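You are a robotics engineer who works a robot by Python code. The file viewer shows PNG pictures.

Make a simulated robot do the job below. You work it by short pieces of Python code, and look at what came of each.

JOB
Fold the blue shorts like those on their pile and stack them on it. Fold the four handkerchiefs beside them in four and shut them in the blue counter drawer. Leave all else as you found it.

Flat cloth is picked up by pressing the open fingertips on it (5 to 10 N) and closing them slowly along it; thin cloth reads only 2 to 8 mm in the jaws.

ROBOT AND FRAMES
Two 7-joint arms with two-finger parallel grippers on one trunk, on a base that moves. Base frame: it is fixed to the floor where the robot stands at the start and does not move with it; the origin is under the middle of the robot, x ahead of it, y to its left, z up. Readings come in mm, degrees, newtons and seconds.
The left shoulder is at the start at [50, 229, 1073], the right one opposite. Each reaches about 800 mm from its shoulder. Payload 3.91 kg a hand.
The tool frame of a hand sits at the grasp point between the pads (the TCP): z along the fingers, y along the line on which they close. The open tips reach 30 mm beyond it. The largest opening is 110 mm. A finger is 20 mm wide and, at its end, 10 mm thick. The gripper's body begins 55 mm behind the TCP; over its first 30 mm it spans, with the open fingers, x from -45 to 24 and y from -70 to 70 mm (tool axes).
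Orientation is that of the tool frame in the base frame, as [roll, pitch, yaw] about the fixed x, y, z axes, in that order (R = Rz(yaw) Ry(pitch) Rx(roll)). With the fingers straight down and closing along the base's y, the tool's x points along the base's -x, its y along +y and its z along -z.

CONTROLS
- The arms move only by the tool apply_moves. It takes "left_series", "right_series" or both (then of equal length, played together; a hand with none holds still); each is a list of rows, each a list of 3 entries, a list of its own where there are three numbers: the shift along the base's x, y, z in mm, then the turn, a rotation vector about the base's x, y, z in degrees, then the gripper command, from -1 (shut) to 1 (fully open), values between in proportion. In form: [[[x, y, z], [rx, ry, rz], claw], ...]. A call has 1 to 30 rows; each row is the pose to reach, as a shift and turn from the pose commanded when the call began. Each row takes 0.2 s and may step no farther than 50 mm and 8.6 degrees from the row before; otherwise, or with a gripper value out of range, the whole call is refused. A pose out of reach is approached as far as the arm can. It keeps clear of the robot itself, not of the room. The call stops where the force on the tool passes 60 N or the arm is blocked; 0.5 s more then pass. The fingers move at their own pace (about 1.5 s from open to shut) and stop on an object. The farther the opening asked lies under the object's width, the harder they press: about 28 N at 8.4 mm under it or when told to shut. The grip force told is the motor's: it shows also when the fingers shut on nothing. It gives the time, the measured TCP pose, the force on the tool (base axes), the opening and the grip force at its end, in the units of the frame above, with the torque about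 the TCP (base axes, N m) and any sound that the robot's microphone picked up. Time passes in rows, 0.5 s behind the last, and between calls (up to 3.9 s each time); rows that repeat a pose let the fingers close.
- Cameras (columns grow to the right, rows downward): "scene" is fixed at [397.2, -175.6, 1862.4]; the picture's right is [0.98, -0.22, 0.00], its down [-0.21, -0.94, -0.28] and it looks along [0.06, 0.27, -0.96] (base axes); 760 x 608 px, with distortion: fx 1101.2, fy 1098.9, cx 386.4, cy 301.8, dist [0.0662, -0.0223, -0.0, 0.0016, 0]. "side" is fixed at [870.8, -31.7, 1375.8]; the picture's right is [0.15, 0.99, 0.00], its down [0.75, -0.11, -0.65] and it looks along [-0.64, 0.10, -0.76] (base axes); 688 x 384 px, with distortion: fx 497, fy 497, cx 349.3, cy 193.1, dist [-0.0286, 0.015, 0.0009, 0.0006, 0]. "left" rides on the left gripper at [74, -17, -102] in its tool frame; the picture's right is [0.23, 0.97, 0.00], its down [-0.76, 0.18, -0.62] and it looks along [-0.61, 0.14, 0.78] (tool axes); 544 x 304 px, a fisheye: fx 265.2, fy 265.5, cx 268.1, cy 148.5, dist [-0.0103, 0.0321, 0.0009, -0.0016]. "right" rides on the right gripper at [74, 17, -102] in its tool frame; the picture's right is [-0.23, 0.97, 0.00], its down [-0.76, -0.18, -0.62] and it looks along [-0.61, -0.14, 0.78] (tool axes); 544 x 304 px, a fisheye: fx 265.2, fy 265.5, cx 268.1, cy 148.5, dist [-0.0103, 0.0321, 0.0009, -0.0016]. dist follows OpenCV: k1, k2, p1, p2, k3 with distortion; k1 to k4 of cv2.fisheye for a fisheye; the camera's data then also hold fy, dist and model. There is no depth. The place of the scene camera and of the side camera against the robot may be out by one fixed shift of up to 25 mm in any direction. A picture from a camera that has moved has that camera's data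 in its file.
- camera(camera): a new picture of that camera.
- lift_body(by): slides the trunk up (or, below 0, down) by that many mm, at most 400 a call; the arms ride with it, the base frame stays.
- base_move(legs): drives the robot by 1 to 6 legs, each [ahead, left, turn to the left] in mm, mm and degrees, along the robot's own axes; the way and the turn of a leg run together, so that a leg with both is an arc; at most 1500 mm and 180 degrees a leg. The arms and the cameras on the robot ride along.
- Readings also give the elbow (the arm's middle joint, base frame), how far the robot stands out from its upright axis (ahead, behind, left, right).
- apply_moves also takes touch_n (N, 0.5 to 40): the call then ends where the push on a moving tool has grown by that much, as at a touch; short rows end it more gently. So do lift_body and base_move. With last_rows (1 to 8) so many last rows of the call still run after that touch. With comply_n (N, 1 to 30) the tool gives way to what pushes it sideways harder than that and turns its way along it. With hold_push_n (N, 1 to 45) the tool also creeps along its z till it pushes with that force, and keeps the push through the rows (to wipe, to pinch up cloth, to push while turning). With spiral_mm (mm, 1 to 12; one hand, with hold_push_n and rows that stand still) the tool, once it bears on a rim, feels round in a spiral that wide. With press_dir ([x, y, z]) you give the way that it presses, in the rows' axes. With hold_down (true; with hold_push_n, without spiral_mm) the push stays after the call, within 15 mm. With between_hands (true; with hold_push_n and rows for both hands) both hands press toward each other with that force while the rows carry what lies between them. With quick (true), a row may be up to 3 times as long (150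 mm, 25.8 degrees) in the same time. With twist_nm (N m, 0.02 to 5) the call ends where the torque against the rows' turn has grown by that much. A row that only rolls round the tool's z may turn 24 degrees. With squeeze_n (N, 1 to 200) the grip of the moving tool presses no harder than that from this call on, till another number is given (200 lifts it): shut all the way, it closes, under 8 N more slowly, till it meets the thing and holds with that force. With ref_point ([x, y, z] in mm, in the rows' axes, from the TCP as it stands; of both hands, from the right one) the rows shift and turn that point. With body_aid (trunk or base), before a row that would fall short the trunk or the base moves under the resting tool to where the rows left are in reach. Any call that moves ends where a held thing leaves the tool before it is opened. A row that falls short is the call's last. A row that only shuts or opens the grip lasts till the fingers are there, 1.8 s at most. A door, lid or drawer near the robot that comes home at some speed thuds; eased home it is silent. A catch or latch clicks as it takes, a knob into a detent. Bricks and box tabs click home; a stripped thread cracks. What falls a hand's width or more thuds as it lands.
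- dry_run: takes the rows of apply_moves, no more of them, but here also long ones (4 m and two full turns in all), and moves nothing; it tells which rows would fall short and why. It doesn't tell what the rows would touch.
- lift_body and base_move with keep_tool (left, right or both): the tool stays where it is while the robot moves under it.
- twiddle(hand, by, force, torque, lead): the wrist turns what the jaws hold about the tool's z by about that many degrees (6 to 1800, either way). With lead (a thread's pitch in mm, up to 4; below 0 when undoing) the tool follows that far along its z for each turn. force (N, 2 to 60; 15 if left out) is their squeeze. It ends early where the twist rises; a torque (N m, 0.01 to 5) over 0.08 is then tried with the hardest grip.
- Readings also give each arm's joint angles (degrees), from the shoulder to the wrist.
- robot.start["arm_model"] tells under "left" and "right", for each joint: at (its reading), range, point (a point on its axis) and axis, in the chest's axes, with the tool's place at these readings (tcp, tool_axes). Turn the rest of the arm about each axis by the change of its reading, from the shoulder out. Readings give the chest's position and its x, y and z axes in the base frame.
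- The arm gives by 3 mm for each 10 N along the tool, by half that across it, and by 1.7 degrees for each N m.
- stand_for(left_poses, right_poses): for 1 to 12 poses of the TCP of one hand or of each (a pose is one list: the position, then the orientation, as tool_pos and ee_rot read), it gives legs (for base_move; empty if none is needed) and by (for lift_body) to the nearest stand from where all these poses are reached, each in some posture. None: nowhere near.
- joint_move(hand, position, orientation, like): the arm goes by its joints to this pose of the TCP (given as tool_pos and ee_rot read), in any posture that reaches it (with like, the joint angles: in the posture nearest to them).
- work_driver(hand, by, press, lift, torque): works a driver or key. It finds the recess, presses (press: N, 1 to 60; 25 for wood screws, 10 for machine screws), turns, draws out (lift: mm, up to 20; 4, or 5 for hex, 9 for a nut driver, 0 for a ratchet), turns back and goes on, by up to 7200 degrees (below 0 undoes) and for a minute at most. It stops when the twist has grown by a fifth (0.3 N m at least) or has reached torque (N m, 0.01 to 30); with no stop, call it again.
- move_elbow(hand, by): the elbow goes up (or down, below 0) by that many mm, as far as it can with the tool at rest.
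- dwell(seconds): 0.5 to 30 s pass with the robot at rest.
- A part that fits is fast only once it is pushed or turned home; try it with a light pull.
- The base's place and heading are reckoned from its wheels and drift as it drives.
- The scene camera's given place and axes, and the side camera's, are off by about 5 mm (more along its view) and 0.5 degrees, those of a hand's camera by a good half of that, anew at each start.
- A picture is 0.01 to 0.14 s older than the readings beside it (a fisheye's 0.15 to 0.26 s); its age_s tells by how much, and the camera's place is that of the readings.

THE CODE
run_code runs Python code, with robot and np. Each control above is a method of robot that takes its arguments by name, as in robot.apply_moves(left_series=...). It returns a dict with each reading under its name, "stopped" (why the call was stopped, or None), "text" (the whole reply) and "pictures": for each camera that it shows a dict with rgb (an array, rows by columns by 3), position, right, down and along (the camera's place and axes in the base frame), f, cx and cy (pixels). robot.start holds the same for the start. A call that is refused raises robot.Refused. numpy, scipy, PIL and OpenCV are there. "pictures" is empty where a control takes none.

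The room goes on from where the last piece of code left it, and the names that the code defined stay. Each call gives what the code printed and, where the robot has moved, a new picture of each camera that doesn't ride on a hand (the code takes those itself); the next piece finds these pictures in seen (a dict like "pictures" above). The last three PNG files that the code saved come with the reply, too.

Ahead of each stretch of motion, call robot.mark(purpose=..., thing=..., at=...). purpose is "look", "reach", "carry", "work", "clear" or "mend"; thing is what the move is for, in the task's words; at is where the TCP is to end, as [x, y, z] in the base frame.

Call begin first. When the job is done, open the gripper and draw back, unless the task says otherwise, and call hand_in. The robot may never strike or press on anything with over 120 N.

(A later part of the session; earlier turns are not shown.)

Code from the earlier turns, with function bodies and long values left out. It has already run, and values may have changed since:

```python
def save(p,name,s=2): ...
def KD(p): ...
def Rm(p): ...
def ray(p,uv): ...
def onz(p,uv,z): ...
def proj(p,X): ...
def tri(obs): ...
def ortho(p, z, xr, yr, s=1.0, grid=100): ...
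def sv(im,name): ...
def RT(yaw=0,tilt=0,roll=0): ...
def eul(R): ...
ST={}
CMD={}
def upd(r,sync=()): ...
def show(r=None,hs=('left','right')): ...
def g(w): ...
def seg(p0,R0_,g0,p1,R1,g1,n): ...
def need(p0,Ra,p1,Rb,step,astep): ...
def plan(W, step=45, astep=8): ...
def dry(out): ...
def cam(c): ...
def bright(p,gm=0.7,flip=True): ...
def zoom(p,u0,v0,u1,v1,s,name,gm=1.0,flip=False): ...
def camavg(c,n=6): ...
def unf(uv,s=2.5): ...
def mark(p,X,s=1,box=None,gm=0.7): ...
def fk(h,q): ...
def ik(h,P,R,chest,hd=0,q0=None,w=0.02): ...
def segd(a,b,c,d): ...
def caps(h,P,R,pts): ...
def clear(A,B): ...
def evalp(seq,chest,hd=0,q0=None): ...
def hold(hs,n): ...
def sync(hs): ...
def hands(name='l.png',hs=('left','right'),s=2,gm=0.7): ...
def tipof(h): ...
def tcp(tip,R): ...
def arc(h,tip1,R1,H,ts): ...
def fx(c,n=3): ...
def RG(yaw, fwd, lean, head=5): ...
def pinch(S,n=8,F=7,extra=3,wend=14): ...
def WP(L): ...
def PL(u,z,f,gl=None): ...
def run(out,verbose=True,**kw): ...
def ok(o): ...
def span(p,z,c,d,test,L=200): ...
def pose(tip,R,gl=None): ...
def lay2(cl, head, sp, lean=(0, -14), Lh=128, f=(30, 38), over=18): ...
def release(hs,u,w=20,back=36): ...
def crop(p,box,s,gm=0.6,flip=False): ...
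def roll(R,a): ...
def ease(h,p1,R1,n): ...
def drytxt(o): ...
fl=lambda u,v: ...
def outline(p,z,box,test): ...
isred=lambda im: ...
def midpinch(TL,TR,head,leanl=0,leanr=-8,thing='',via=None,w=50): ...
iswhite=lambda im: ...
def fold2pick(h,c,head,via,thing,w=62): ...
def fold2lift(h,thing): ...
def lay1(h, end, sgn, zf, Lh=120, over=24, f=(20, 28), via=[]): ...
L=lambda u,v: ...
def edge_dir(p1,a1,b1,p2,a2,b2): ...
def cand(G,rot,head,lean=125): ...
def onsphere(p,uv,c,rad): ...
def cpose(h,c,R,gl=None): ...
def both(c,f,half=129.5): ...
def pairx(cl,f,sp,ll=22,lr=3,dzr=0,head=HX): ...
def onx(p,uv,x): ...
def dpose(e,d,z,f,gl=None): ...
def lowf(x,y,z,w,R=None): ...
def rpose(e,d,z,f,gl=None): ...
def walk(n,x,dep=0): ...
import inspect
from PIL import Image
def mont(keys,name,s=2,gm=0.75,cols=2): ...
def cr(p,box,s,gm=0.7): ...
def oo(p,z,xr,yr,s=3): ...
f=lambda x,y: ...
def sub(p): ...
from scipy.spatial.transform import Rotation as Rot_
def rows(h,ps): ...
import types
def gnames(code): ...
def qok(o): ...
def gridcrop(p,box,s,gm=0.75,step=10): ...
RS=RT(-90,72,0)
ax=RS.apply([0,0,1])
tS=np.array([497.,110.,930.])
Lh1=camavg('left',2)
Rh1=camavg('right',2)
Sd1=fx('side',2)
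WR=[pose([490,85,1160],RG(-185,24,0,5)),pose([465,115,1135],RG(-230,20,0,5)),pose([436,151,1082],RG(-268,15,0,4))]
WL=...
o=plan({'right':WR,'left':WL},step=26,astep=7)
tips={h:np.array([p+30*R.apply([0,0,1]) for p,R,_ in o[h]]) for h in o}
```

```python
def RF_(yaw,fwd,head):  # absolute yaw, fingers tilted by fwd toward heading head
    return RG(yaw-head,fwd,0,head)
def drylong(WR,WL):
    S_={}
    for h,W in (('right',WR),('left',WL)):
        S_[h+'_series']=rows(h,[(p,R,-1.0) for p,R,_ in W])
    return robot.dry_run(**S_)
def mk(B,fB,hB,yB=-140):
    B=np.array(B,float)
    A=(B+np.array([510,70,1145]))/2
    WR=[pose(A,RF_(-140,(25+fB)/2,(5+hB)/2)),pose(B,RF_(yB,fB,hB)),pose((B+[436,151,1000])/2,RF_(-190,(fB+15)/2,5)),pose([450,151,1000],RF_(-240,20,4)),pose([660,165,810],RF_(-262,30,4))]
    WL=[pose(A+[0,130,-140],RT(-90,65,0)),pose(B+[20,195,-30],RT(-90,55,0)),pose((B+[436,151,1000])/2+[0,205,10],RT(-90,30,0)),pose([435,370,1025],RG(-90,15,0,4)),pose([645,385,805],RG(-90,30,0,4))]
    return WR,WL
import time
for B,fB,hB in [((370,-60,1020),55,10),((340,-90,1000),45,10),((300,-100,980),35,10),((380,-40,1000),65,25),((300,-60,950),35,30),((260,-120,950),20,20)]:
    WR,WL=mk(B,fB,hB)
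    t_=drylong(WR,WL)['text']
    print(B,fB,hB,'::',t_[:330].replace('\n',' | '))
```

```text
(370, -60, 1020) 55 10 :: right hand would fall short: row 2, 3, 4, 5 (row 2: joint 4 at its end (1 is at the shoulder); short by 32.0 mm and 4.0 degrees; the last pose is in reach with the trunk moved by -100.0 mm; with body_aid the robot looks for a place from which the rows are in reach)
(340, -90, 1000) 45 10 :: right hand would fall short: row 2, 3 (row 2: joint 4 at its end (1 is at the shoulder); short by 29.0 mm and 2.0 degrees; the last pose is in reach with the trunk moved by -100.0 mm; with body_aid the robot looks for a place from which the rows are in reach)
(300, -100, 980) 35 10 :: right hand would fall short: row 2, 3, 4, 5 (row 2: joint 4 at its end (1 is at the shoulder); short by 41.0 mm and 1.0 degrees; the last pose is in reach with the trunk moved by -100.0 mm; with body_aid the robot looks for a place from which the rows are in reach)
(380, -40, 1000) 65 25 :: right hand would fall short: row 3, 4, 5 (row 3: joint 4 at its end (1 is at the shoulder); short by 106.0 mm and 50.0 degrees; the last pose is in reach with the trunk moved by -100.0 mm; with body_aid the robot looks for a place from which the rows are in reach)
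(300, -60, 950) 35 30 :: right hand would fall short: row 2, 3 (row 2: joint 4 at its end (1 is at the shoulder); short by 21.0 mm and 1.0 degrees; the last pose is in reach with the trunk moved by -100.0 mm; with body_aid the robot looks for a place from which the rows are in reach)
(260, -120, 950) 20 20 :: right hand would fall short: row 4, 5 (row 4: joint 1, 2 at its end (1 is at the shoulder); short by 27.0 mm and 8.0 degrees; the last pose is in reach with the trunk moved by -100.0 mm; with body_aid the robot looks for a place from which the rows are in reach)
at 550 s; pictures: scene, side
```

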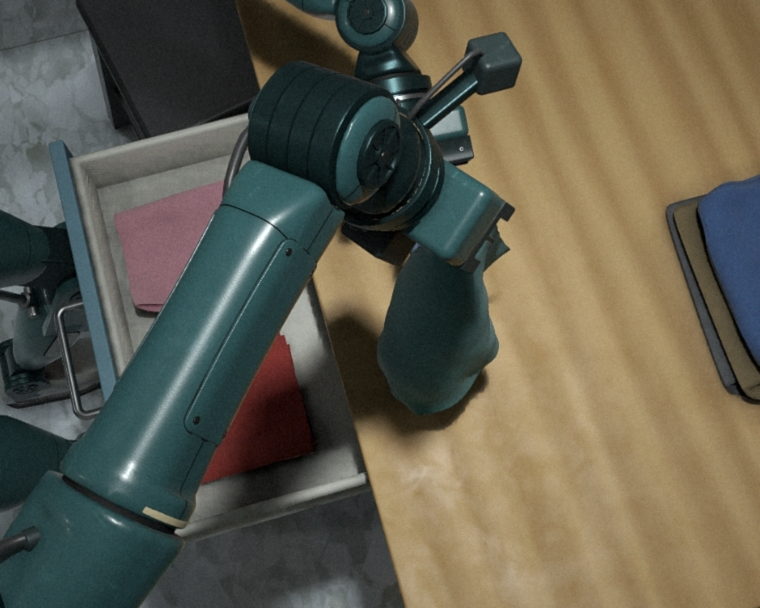

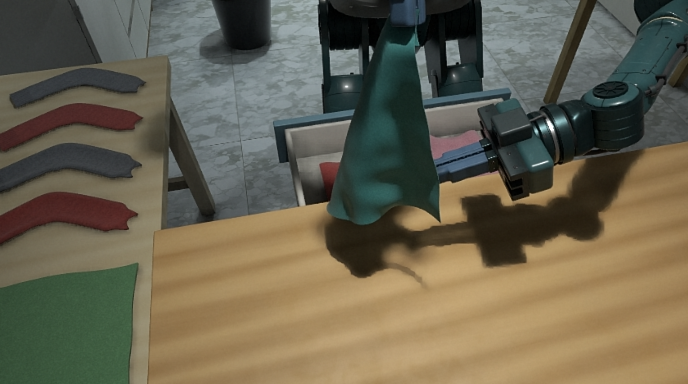

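```python
def tipw(w,R): return np.array(w,float)+220*R.apply([0,0,1])
res=[]
for wB,fB,hB,wC in [((215,-150,1130),45,35,(300,-60,1130)),((200,-170,1130),50,40,(290,-70,1130)),((200,-170,1100),55,40,(290,-70,1110)),((215,-150,1100),55,40,(290,-60,1100)),
                    ((230,-130,1110),50,35,(300,-50,1110)),((180,-190,1130),55,45,(280,-90,1120)),((215,-150,1160),45,40,(300,-60,1140)),((190,-180,1160),50,45,(290,-70,1140))]:
    RB2=RF_(-140,fB,hB); B=tipw(wB,RB2); RC2=RF_(-175,40,30); C_=tipw(wC,RC2)
    A_=(B+np.array([510,70,1145]))/2
    WR=[pose(A_,RF_(-140,(25+fB)/2,(5+hB)/2)),pose(B,RB2),pose(C_,RC2),pose([450,151,1020],RF_(-240,20,4)),pose([660,165,810],RF_(-262,30,4))]
    WL=[pose(A_+[0,140,-130],RT(-90,65,0)),pose(B+[20,200,-10],RT(-90,55,0)),pose(C_+[0,205,20],RT(-90,35,0)),pose([435,370,1045],RG(-90,15,0,4)),pose([645,385,805],RG(-90,30,0,4))]
    t_=drylong(WR,WL)['text']
    print(wB,np.round(B),np.round(C_),'::',t_[:200].replace('\n',' | '))
```

```text
(215, -150, 1130) [342. -61. 974.] [422.  11. 961.] :: right hand would fall short: row 4, 5 (row 4: joint 1, 2 at its end (1 is at the shoulder); short by 21.0 mm and 8.0 degrees; the last pose is in reach with the trunk moved by -100.0 mm; with body_aid
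(200, -170, 1130) [329. -62. 989.] [412.   1. 961.] :: right hand would fall short: row 4, 5 (row 4: joint 1, 2 at its end (1 is at the shoulder); short by 21.0 mm and 7.0 degrees; the last pose is in reach with the trunk moved by -100.0 mm; with body_aid
(200, -170, 1100) [338. -54. 974.] [412.   1. 941.] :: right hand would fall short: row 4, 5 (row 4: joint 1, 2 at its end (1 is at the shoulder); short by 21.0 mm and 7.0 degrees; the last pose is in reach with the trunk moved by -100.0 mm; with body_aid
(215, -150, 1100) [353. -34. 974.] [412.  11. 931.] :: right hand would fall short: row 4, 5 (row 4: joint 1, 2 at its end (1 is at the shoulder); short by 22.0 mm and 8.0 degrees; the last pose is in reach with the trunk moved by -100.0 mm; with body_aid
(230, -130, 1110) [368. -33. 969.] [422.  21. 941.] :: right hand would fall short: row 4, 5 (row 4: joint 1, 2 at its end (1 is at the shoulder); short by 22.0 mm and 8.0 degrees; the last pose is in reach with the trunk moved by -100.0 mm; with body_aid
(180, -190, 1130) [ 307.  -63. 1004.] [402. -19. 951.] :: right hand would fall short: row 4, 5 (row 4: joint 1, 2 at its end (1 is at the shoulder); short by 21.0 mm and 7.0 degrees; the last pose is in reach with the trunk moved by -100.0 mm; with body_aid
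(215, -150, 1160) [ 334.  -50. 1004.] [422.  11. 971.] :: right hand would fall short: row 4, 5 (row 4: joint 1, 2 at its end (1 is at the shoulder); short by 20.0 mm and 8.0 degrees; the last pose is in reach with the trunk moved by -100.0 mm; with body_aid
(190, -180, 1160) [ 309.  -61. 1019.] [412.   1. 971.] :: right hand would fall short: row 4, 5 (row 4: joint 1, 2 at its end (1 is at the shoulder); short by 20.0 mm and 7.0 degrees; the last pose is in reach with the trunk moved by -100.0 mm; with body_aid
at 550 s; pictures: scene, side
```

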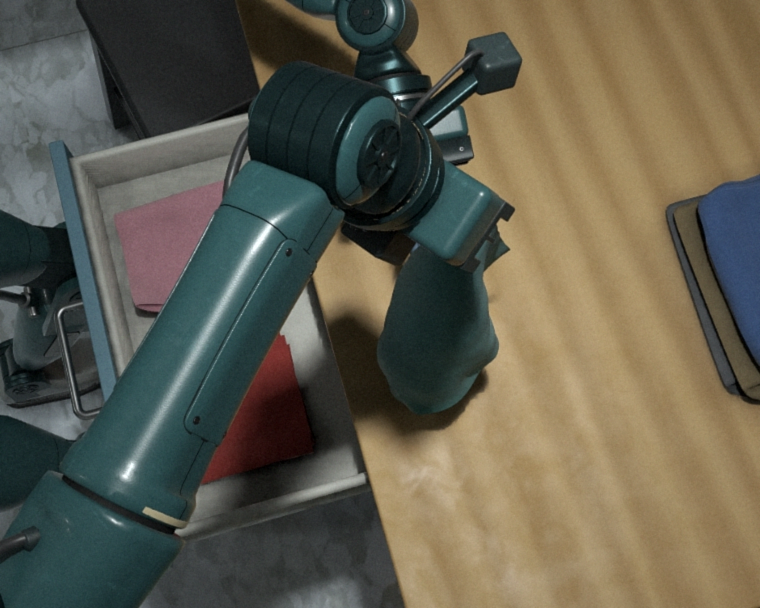

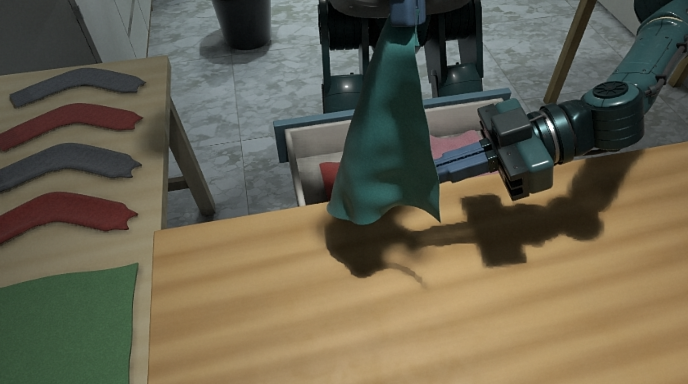

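```python
chest=np.array(ST['chest position'])
qn=np.array(ST['right_joint angles'])
out_=fk('right',qn); print([np.shape(x_) for x_ in out_]); print(np.round(out_[0]+chest),np.round(np.array(out_[2])+chest))
r_=ik('right',CMD['right'][0],CMD['right'][1],chest,0,qn); print(type(r_),[np.shape(x_) for x_ in r_]); print(r_[:2])
```

```text
[(3,), (3, 3), (7, 3)]
[ 497.   70. 1171.] [[   8.   62. 1133.]
 [   8.   -2. 1133.]
 [  67.  -53. 1184.]
 [ 215. -157. 1306.]
 [ 288.  -94. 1326.]
 [ 418.   62. 1344.]
 [ 441.   65. 1294.]]
<class 'tuple'> [(7,), (), (7, 3)]
(array([-56.34095982, 145.        ,  80.8733587 ,  88.45472461,
       -81.44147745,  84.4542462 ,  13.00751717]), 0.029711501798009105)
at 550 s; pictures: none, as the robot has not moved
```

```python
from scipy.optimize import least_squares as lsq
RNG=np.array(robot.start['arm_model']['right']['range'])
def ike(h,Pt,R,q0,ez=None,w=0.002):
    rng=np.array(robot.start['arm_model'][h]['range'])
    def fun(q):
        p,Rm_,pts=fk(h,q)
        e=list(p+chest-Pt)+list(3*np.degrees((Rot_.from_matrix(Rm_)*R.inv()).as_rotvec()))
        if ez is not None: e.append(0.1*(pts[3][2]+chest[2]-ez))
        return np.r_[e,w*(q-q0)]
    s=lsq(fun,np.clip(q0,rng[:,0]+1,rng[:,1]-1),bounds=(rng[:,0]+0.5,rng[:,1]-0.5))
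    p,Rm_,pts=fk(h,s.x)
    return s.x,np.linalg.norm(fun(s.x)[:6]),pts+chest
def tippath(qa,qb,n=21):
    T_=[]
    for t in np.linspace(0,1,n):
        p,Rm_,pts=fk('right',qa+(qb-qa)*t); T_.append(p+chest+30*Rm_[:,2])
    return np.array(T_)
for wB,fB,hB in [((240,-130,1200),40,30),((230,-150,1190),45,35),((260,-110,1200),35,25),((300,-80,1220),30,20)]:
    RB2=RF_(-150,fB,hB); B=tipw(wB,RB2); Pt=B-30*RB2.apply([0,0,1])
    for ez in (1300,1240,1180):
        qa,ea,pa=ike('right',Pt,RB2,np.array([-40,110,50,130,-70,70,0.]),ez)
        best=None
        for ez2 in (1200,1140,1080,1020,960):
            qb,eb,pb=ike('right',Pt,RB2,np.array([90,65,-90,130,-70,70,0.]),ez2)
            if eb>3 or qb[1]>90: continue
            T_=tippath(qa,qb); d=np.linalg.norm(T_-B,axis=1).max()
            if best is None or d<best[0]: best=(d,ez2,np.round(qb),np.round(T_[np.argmax(np.linalg.norm(T_-B,axis=1))]-B))
        print(wB,np.round(B),ez,np.round(qa),round(ea,1),np.round(pa[3]),'->',best)
```

```text
(240, -130, 1200) [ 362.  -59. 1031.] 1300 [-65.  87.  82. 134. -88.  64.  14.] 1.3 [  14. -313. 1132.] -> None
(240, -130, 1200) [ 362.  -59. 1031.] 1240 [-65.  87.  82. 134. -88.  64.  14.] 0.8 [  13. -313. 1132.] -> None
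(240, -130, 1200) [ 362.  -59. 1031.] 1180 [-65.  87.  82. 134. -88.  64.  14.] 0.4 [  12. -313. 1132.] -> None
(230, -150, 1190) [ 357.  -61. 1034.] 1300 [-65.  82.  81. 134. -84.  58.   8.] 1.3 [ -11. -312. 1121.] -> None
(230, -150, 1190) [ 357.  -61. 1034.] 1240 [-65.  82.  81. 134. -84.  58.   8.] 0.9 [ -12. -312. 1120.] -> None
(230, -150, 1190) [ 357.  -61. 1034.] 1180 [-65.  82.  81. 135. -84.  58.   8.] 0.5 [ -12. -312. 1120.] -> None
(260, -110, 1200) [ 374.  -57. 1020.] 1300 [  2. 123.  -2. 133. -76.  35.  14.] 0.0 [  22. -264. 1300.] -> (np.float64(15.203095910051475), 960, array([  29.,   47.,    6.,  133., -111.,  110.,   10.]), array([ -4., -15.,  -0.]))
(260, -110, 1200) [ 374.  -57. 1020.] 1240 [  2. 110.   5. 133. -84.  48.  17.] 0.0 [  25. -294. 1240.] -> (np.float64(17.34161846585004), 1020, array([  28.,   64.,   -1.,  133., -103.,   94.,   15.]), array([ -4., -17.,  -1.]))
(260, -110, 1200) [ 374.  -57. 1020.] 1180 [ -9.  98.  21. 133. -89.  60.  18.] 0.0 [  35. -308. 1180.] -> (np.float64(18.85005311925327), 1200, array([ 159.,   84., -146.,  133.,  -90.,   63.,   18.]), array([ -4., -18.,  -3.]))
(300, -80, 1220) [ 403.  -42. 1029.] 1300 [-14. 124.  18. 126. -77.  45.  19.] 0.0 [  70. -257. 1300.] -> (np.float64(86.89103981942083), 1020, array([  47.,   55.,  -17.,  126., -108.,  106.,   16.]), array([-21., -84.,  -4.]))
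(300, -80, 1220) [ 403.  -42. 1029.] 1240 [-27. 112.  37. 126. -85.  58.  22.] 0.0 [  81. -285. 1240.] -> (np.float64(85.23498369275681), 1200, array([ 135.,   73., -122.,  126.,  -89.,   67.,   22.]), array([-18., -83.,  -1.]))
(300, -80, 1220) [ 403.  -42. 1029.] 1180 [-58. 105.  73. 126. -91.  71.  22.] 0.0 [  96. -297. 1180.] -> (np.float64(80.72707188607365), 1200, array([ 135.,   73., -122.,  126.,  -89.,   67.,   22.]), array([-17., -79.,  -4.]))
at 550 s; pictures: none, as the robot has not moved
```

```python
RB2=RF_(-170,35,25); B=tipw((250,-115,1232),RB2); print(B)
WR=[pose([450,15,1125],RF_(-152,30,15)),pose(B,RB2)]
WL=[pose([455,130,975],RT(-90,62,0),-1.0),pose([392,112,1040],RT(-90,45,0))]
o=plan({'right':WR,'left':WL},step=22,astep=6)
tips={h:np.array([p+30*R.apply([0,0,1]) for p,R,_ in o[h]]) for h in o}
print(np.round(np.linalg.norm(tips['left']-tips['right'],axis=1)))
t_=drytxt(o); print(t_)
seq=[{h:(o[h][i][0],o[h][i][1]) for h in o} for i in (2,4,6,len(o['right'])-1)]
try: evalp(seq,chest,0,{h:np.array(ST[h+'_joint angles']) for h in ('left','right')})
except Exception as e: print(repr(e))
```

```text
[ 364.36409396  -61.67114717 1051.78655026]
[207. 198. 192. 189. 180. 172. 167. 165. 166. 170. 176.]
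every row is in reach
r e=   0 q=[-45 132  68 105 -77  74  24] elb=[ 169 -222 1283] l e=   0 q=[ 73  24 -78  84 120 -42 -53] elb=[ 287  565 1050]  clear 161
r e=   0 q=[-43 122  67 114 -80  72  29] elb=[ 138 -255 1259] l e=   0 q=[ 79  26 -82  90 116 -43 -43] elb=[ 291  574 1082]  clear 149
r e=   0 q=[-43 113  66 121 -82  71  34] elb=[ 109 -280 1229] l e=   0 q=[ 86  26 -85  94 113 -44 -33] elb=[ 296  571 1113]  clear 138
r e=   0 q=[-43  93  65 132 -86  72  37] elb=[  37 -311 1151] l e=   0 q=[ 97  22 -88  98 110 -51 -18] elb=[ 301  553 1171]  clear 147
at 550 s; pictures: scene, side
```

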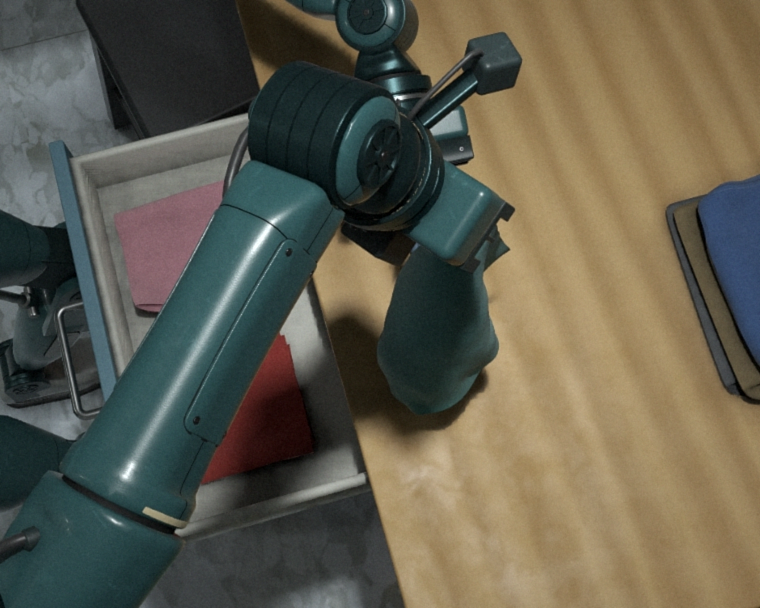

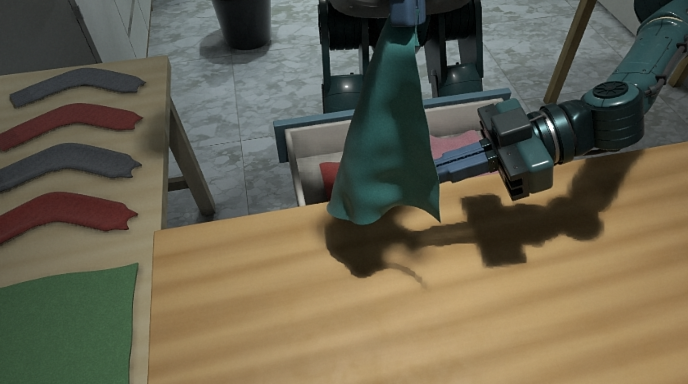

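```python
robot.mark(purpose='mend',thing='fourth handkerchief (teal): free the right shoulder from its joint limit',at=[349,-69,1076])
r=run(o)
qa=np.array(r['right_joint angles']); print(qa); chest=np.array(r['chest position'])
Pt=np.array(r['right_tool_pos']); Rt=CMD['right'][1]; B=Pt+30*Rt.apply([0,0,1]); tL=tipof('left')
opts=[]
for q0_ in ([90,65,-90,130,-90,70,35.],[20,55,0,130,-100,100,35.],[150,80,-140,130,-90,70,35.]):
  for ez2 in (1200,1140,1100,1060,1020,980):
    qb,eb,pb=ike('right',Pt,Rt,np.array(q0_),ez2)
    if eb>2 or qb[1]>88: continue
    T_=tippath(qa,qb); print(ez2,np.round(qb),np.round(pb[3]),'dev',round(np.linalg.norm(T_-B,axis=1).max()),'span',round(np.linalg.norm(T_-tL,axis=1).max()))
    opts.append(qb)
```

```text
right pos [347.8, -68.5, 1075.3] rot [-169.2, -33.7, 6.5] F [-0.1, -0.6, -1.0] w 2.2 gf 27.8 elb [34.9, -311.9, 1151.1]
left pos [391.3, 132.8, 1058.7] rot [179.8, 45.1, 90.0] F [-0.3, -0.6, -0.5] w 2.0 gf 27.6 elb [300.0, 553.3, 1173.3]
  > left joints allow a turn about the tool's z of: [150.0, -220.0]
  > right joints allow a turn about the tool's z of: [130.0, -210.0]
  > stops so far: 1
[-39.6  92.5  61.1 132.3 -86.3  71.4  37.1]
1200 [ 167.   85. -146.  132.  -85.   69.   37.] [  33. -310. 1165.] dev 14 span 183
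1140 [ 87.  87. -64. 132. -87.  74.  37.] [  41. -311. 1140.] dev 12 span 188
1100 [ 38.  80. -11. 132. -91.  83.  37.] [  59. -307. 1100.] dev 23 span 198
1060 [ 33.  71.  -3. 132. -95.  92.  37.] [  81. -296. 1060.] dev 36 span 212
1020 [ 33.  61.   2. 132. -99. 102.  36.] [ 107. -275. 1020.] dev 52 span 227
980 [  35.   49.    7.  132. -105.  114.   33.] [ 139. -239.  980.] dev 71 span 246
1200 [ 167.   85. -146.  132.  -85.   69.   37.] [  33. -310. 1165.] dev 14 span 183
1140 [ 86.  87. -63. 132. -87.  74.  37.] [  41. -311. 1140.] dev 12 span 188
1100 [ 38.  80. -11. 132. -91.  83.  37.] [  59. -307. 1100.] dev 23 span 198
1060 [ 33.  71.  -3. 132. -95.  92.  37.] [  81. -296. 1060.] dev 36 span 212
1020 [ 33.  61.   2. 132. -99. 102.  36.] [ 107. -275. 1020.] dev 52 span 227
980 [  35.   49.    7.  132. -105.  114.   33.] [ 139. -239.  980.] dev 71 span 246
1200 [ 167.   85. -146.  132.  -85.   69.   37.] [  33. -310. 1165.] dev 14 span 183
1140 [ 88.  87. -65. 132. -87.  74.  37.] [  41. -311. 1140.] dev 12 span 188
1100 [ 38.  80. -11. 132. -91.  83.  37.] [  59. -307. 1100.] dev 23 span 198
1060 [ 33.  71.  -3. 132. -95.  92.  37.] [  81. -296. 1060.] dev 36 span 212
1020 [ 33.  61.   2. 132. -99. 102.  36.] [ 107. -275. 1020.] dev 52 span 227
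980 [  35.   49.    7.  132. -105.  114.   33.] [ 139. -239.  980.] dev 71 span 246
at 553 s; pictures: scene, side
```

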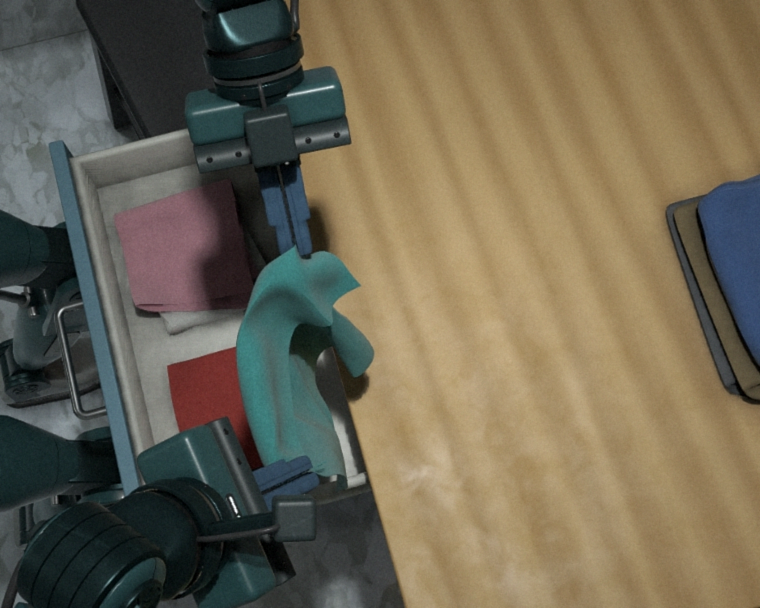

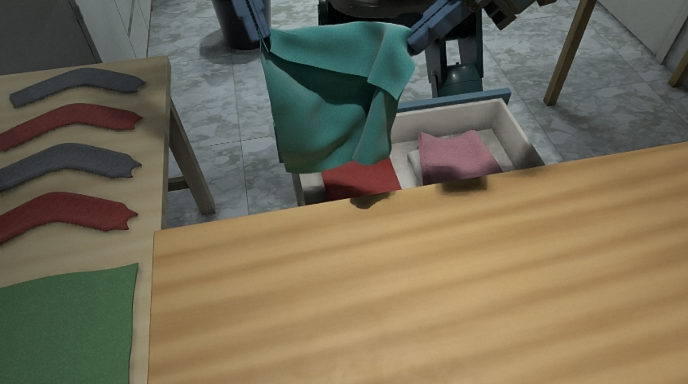

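```python
r=robot.joint_move(hand='right',position=[float(x_) for x_ in CMD['right'][0]],orientation=[float(x_) for x_ in CMD['right'][1].as_euler('xyz',degrees=True)],like=[87,86,-64,132,-87,74,37])
upd(r); show(r,('right','left')); print(r['right_joint angles'])
Lh1=camavg('left',2); Rh1=camavg('right',2); Sd1=fx('side',2); Sc1=fx('scene',2)
mont([Lh1,Rh1],'a.png',s=2.4,cols=1,gm=0.8)
Image.fromarray(gridcrop(Sd1,(230,0,460,200),5)).save('b.png')
Image.fromarray(gridcrop(Sc1,(210,220,400,510),4)).save('c.png')
```

```text
right pos [349.1, -67.4, 1073.6] rot [-169.6, -33.5, 7.5] F [-0.1, -0.3, -0.7] w 2.2 gf 28.2 elb [38.9, -311.0, 1147.0]
left pos [391.5, 132.7, 1057.1] rot [-179.9, 45.1, 90.1] F [0.2, -0.6, -1.3] w 2.0 gf 28.4 elb [299.9, 553.0, 1170.9]
  > stops so far: 1
[-49.0, 93.1, 71.2, 131.7, -85.7, 72.2, 36.4]
 [ 374.  256. 1078.] [ 0.14 -0.98 -0.12]
 [ 360. -102. 1199.] [-0.13  0.27 -0.95]
at 561 s; pictures: scene, side, a.png, b.png, c.png
```

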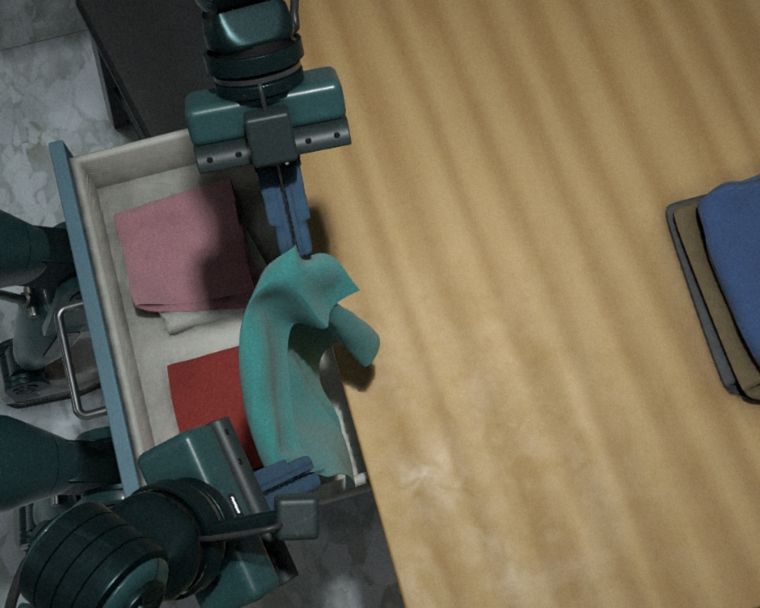

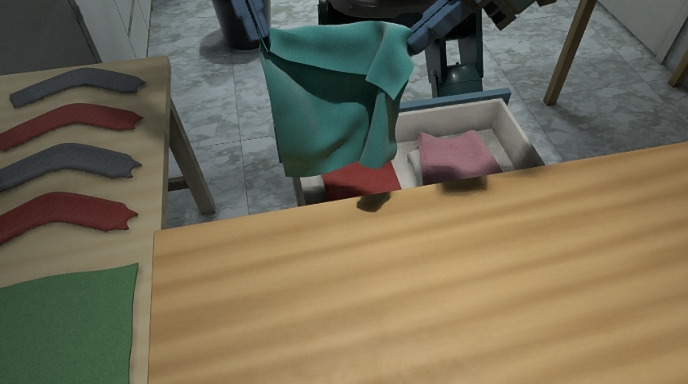

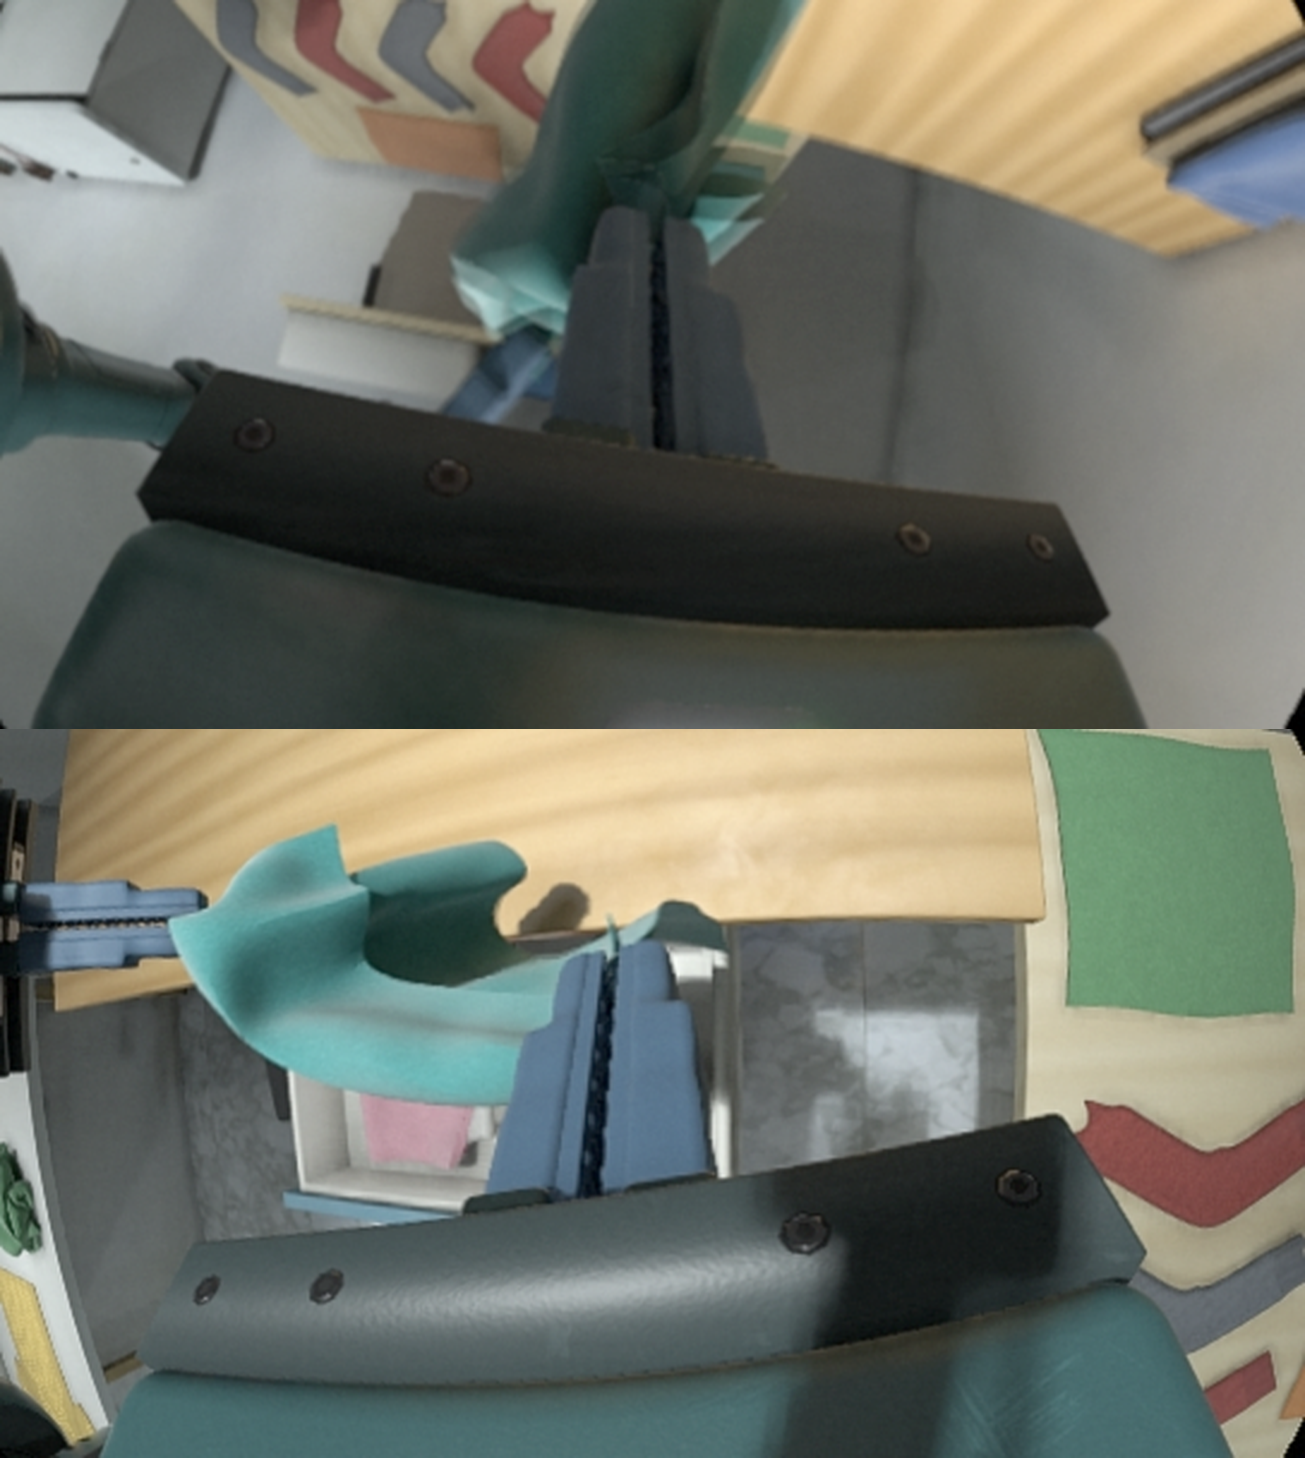

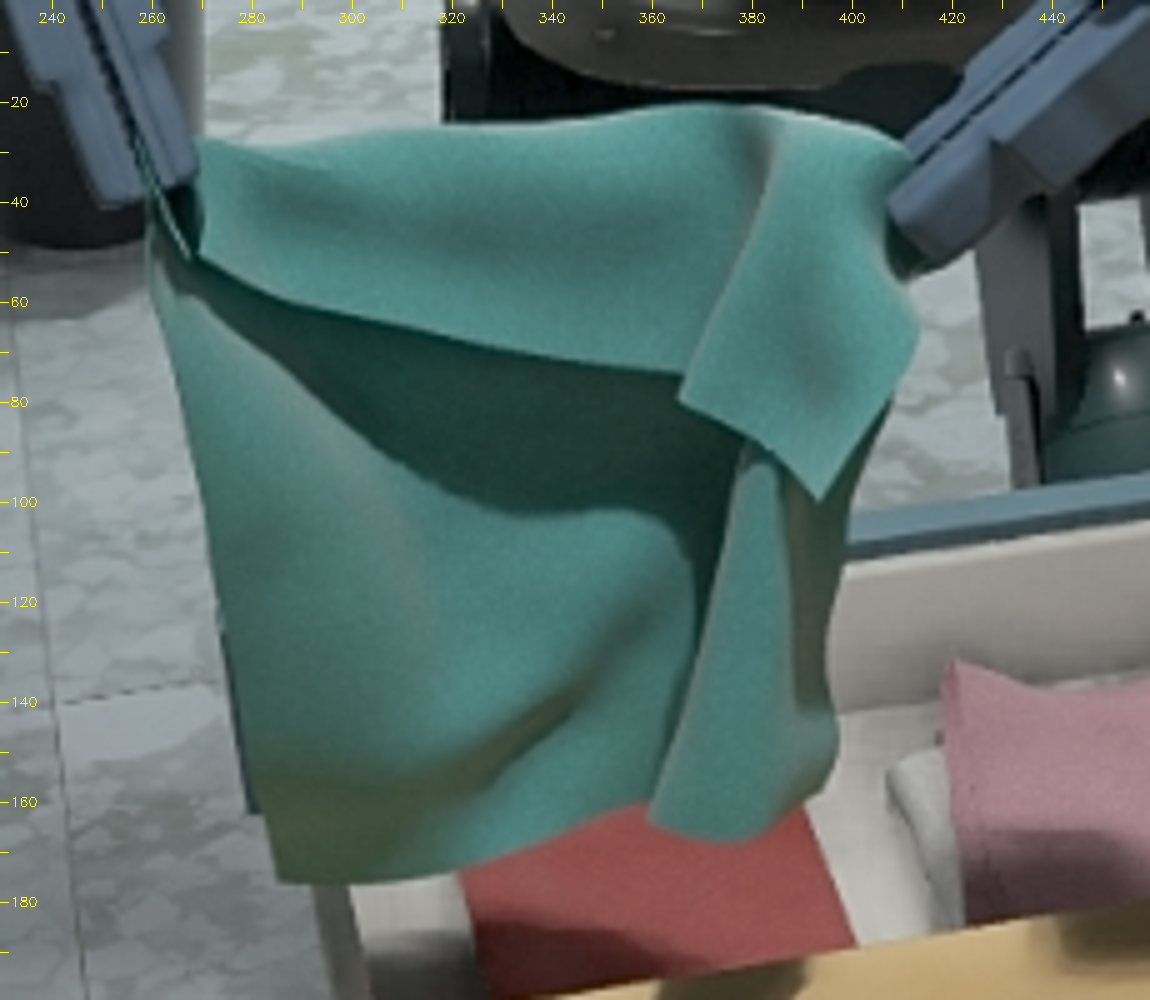

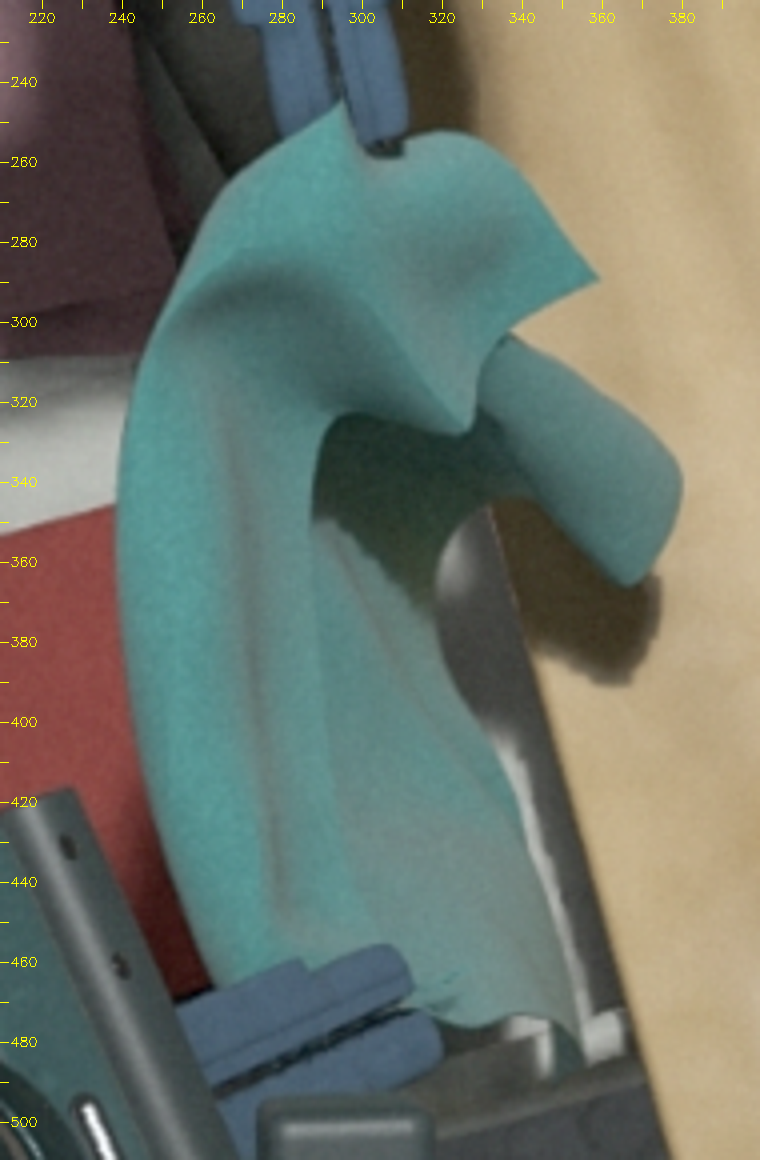

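```python
print(r['text'][-900:]); print(r['stopped'])
WR=[pose([420,60,1050],RF_(-215,25,12)),pose([440,140,1050],RF_(-262,15,4)),pose([640,155,810],RF_(-266,35,4))]
WL=[pose([420,260,1045],RT(-90,20,0)),pose([425,375,1045],RG(-90,15,0,4)),pose([625,390,805],RG(-90,35,0,4))]
print(drylong(WR,WL)['text'])
```

```text
clock: 560.2
left_tool_pos: [391.5, 132.7, 1057.1]
left_ee_rot: [-179.9, 45.1, 90.1]
left_force: [0.2, -0.6, -1.3]
left_moment: [-0.06, 0.04, 0.02]
left_gripper_width: 2.0
left_grip_force: 28.4
left_joint angles: [98.3, 22.1, -88.7, 97.8, 111.0, -49.8, -18.1]
left_elbow: [299.9, 553.0, 1170.9]
right_tool_pos: [349.1, -67.4, 1073.6]
right_ee_rot: [-169.6, -33.5, 7.5]
right_force: [-0.1, -0.3, -0.7]
right_moment: [0.05, -0.01, 0.03]
right_gripper_width: 2.2
right_grip_force: 28.2
right_joint angles: [-49.0, 93.1, 71.2, 131.7, -85.7, 72.2, 36.4]
right_elbow: [38.9, -311.0, 1147.0]
trunk travel left (down, up): [-353.0, 150.0]
robot x, y, heading: [-40.9, 226.7, -0.3]
stands out: [490.0, 300.0, 380.0, 600.0]
chest position: [-41.6, 226.2, 1128.4]
chest axes: [[1.0, -0.0006, -0.0006], [0.0006, 1.0, 0.0003], [0.0006, -0.0003, 1.0]]
stops so far: 1
None
right hand would fall short: row 2, 3 (row 2: joint 1, 2 at its end (1 is at the shoulder); short by 16.0 mm and 8.0 degrees; another posture of the arm reaches the last pose; with body_aid the robot looks for a place from which the rows are in reach)
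at 561 s; pictures: scene, side
```

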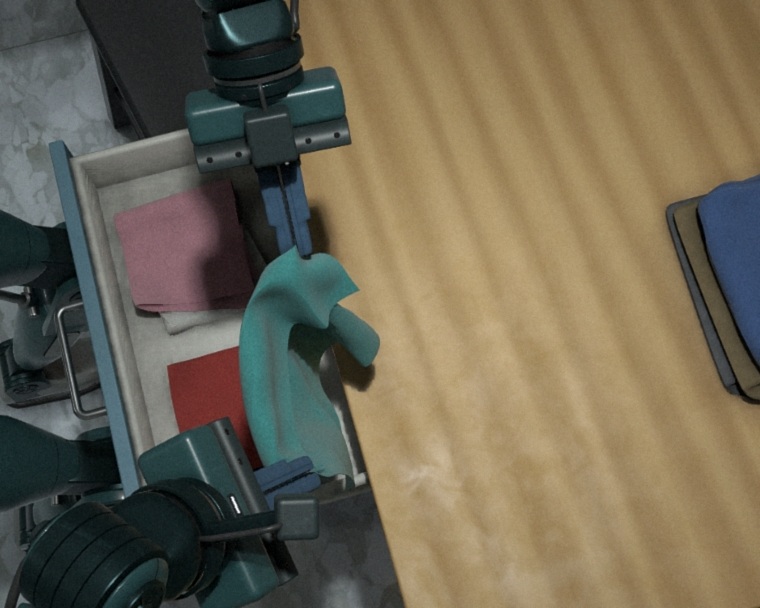

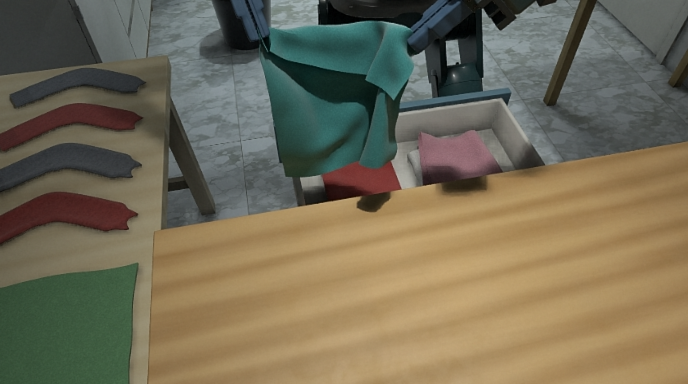

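```python
chest=np.array(ST['chest position']); qa=np.array(ST['right_joint angles'])
sync(('right',))
Rt=CMD['right'][1]; Pt=CMD['right'][0]
for d_ in (0,20,35,45):
    P2=Pt+d_*np.array([-0.74,-0.6,-0.3])
    q_,e_,p_=ike('right',P2,Rt,qa,None,w=0.02)
    print(d_,np.round(P2+30*Rt.apply([0,0,1])),np.round(q_),round(e_,1),np.round(p_[3]),'span',round(np.linalg.norm(P2+30*Rt.apply([0,0,1])-tipof('left'))))
    q2=q_
    for ez in (1120,1100,1070,1040):
        q2,e2,p2=ike('right',P2,Rt,q2,ez,w=0.002); print('     ',ez,np.round(q2),round(e2,1),np.round(p2[3]))
```

```text
0 [ 365.  -60. 1049.] [-49.  93.  71. 132. -86.  72.  37.] 0.0 [  39. -311. 1147.] span 175
      1120 [-65.  93.  88. 132. -87.  73.  37.] 0.2 [  41. -311. 1143.]
      1100 [-65.  93.  88. 132. -87.  73.  37.] 0.3 [  41. -311. 1142.]
      1070 [-65.  93.  88. 132. -87.  73.  37.] 0.5 [  40. -312. 1142.]
      1040 [-65.  93.  88. 132. -87.  73.  37.] 0.8 [  40. -312. 1142.]
20 [ 350.  -72. 1043.] [-49.  88.  72. 134. -86.  74.  35.] 0.0 [  20. -313. 1130.] span 189
      1120 [ -8.  87.  32. 134. -87.  76.  35.] 0.0 [  24. -313. 1120.]
      1100 [ 11.  83.  15. 134. -89.  81.  35.] 0.0 [  34. -311. 1100.]
      1070 [ 19.  77.  10. 134. -91.  87.  35.] 0.0 [  49. -305. 1070.]
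      1040 [ 23.  70.   9. 134. -94.  94.  35.] 0.0 [  68. -295. 1040.]
35 [ 339.  -81. 1039.] [-49.  85.  72. 135. -86.  75.  33.] 0.0 [   5. -313. 1117.] span 200
      1120 [-54.  85.  78. 135. -86.  75.  33.] 0.0 [   4. -313. 1120.]
      1100 [-20.  83.  45. 135. -87.  79.  33.] 0.0 [  13. -312. 1100.]
      1070 [  2.  77.  26. 135. -90.  86.  33.] 0.0 [  28. -307. 1070.]
      1040 [ 12.  71.  20. 135. -93.  93.  33.] 0.0 [  47. -298. 1040.]
45 [ 331.  -87. 1036.] [-49.  82.  73. 136. -86.  76.  31.] 0.0 [  -5. -313. 1109.] span 208
      1120 [-65.  83.  88. 136. -85.  74.  31.] 0.0 [ -10. -313. 1120.]
      1100 [-37.  82.  62. 136. -87.  78.  31.] 0.0 [-1.00e+00 -3.12e+02  1.10e+03]
      1070 [-10.  77.  38. 136. -89.  85.  32.] 0.0 [  14. -308. 1070.]
      1040 [  4.  71.  28. 136. -92.  92.  32.] 0.0 [  32. -300. 1040.]
at 561 s; pictures: none, as the robot has not moved
```

```python
P2=Pt+32*np.array([-0.74,-0.6,-0.3])
robot.mark(purpose='mend',thing='fourth handkerchief (teal): free the right shoulder from its joint limit',at=[float(round(x_)) for x_ in P2])
o=plan({'right':[(P2,Rt,-1.0)]},step=12)
r=run(o); print(r['right_joint angles'])
r=robot.move_elbow(hand='right',by=-80); upd(r); show(r,('right',)); print(r['right_joint angles'],r['stopped'])
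print(drylong(WR,WL)['text'])
```

```text
right pos [325.8, -84.8, 1066.6] rot [-169.5, -33.5, 7.3] F [-0.2, -0.6, -1.2] w 2.2 gf 27.7 elb [6.1, -313.1, 1132.1]
  > right joints allow a turn about the tool's z of: [140.0, -200.0]
  > stops so far: 1
[-66.7, 85.8, 88.9, 135.0, -85.3, 73.2, 32.6]
right pos [325.5, -85.2, 1067.0] rot [-169.8, -33.5, 7.5] F [-0.4, -0.6, -1.1] w 2.2 gf 27.9 elb [46.0, -300.0, 1052.1]
  > stops so far: 1
[12.7, 72.3, 18.0, 135.1, -92.3, 91.1, 32.8] None
every row is in reach
at 566 s; pictures: scene, side
```

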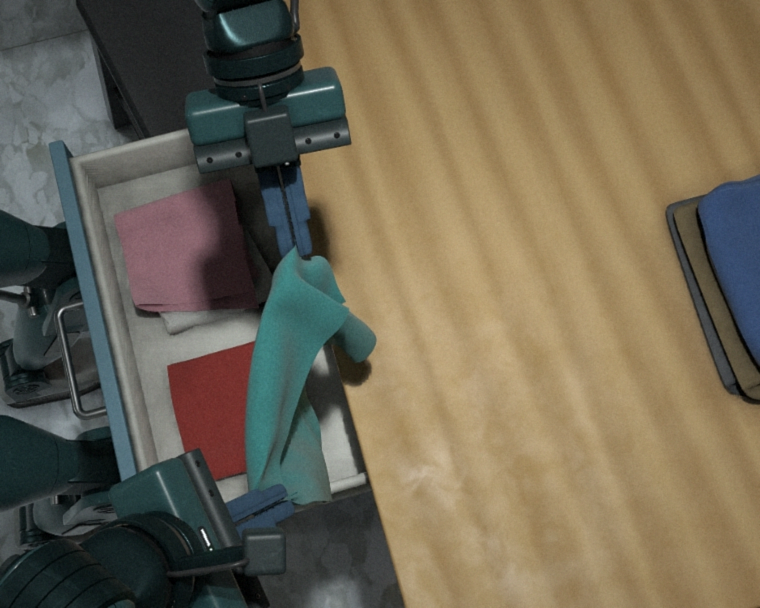

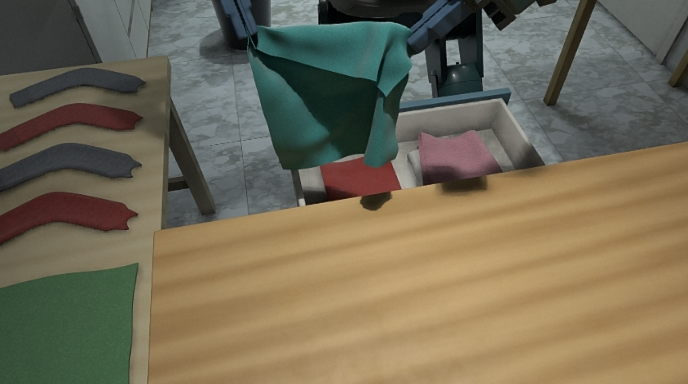

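```python
Rh1=camavg('right',2); Sd1=fx('side',2); Sc1=fx('scene',2); Lh1=camavg('left',2)
mont([Lh1,Rh1],'a.png',s=2.4,cols=1,gm=0.8)
Image.fromarray(gridcrop(Sd1,(220,0,450,200),5)).save('b.png')
Image.fromarray(gridcrop(Sc1,(210,220,400,530),4)).save('c.png')
```

```text
[ 374.  256. 1078.] [ 0.14 -0.98 -0.12]
 [ 337. -119. 1190.] [-0.13  0.26 -0.96]
at 566 s; pictures: a.png, b.png, c.png
```

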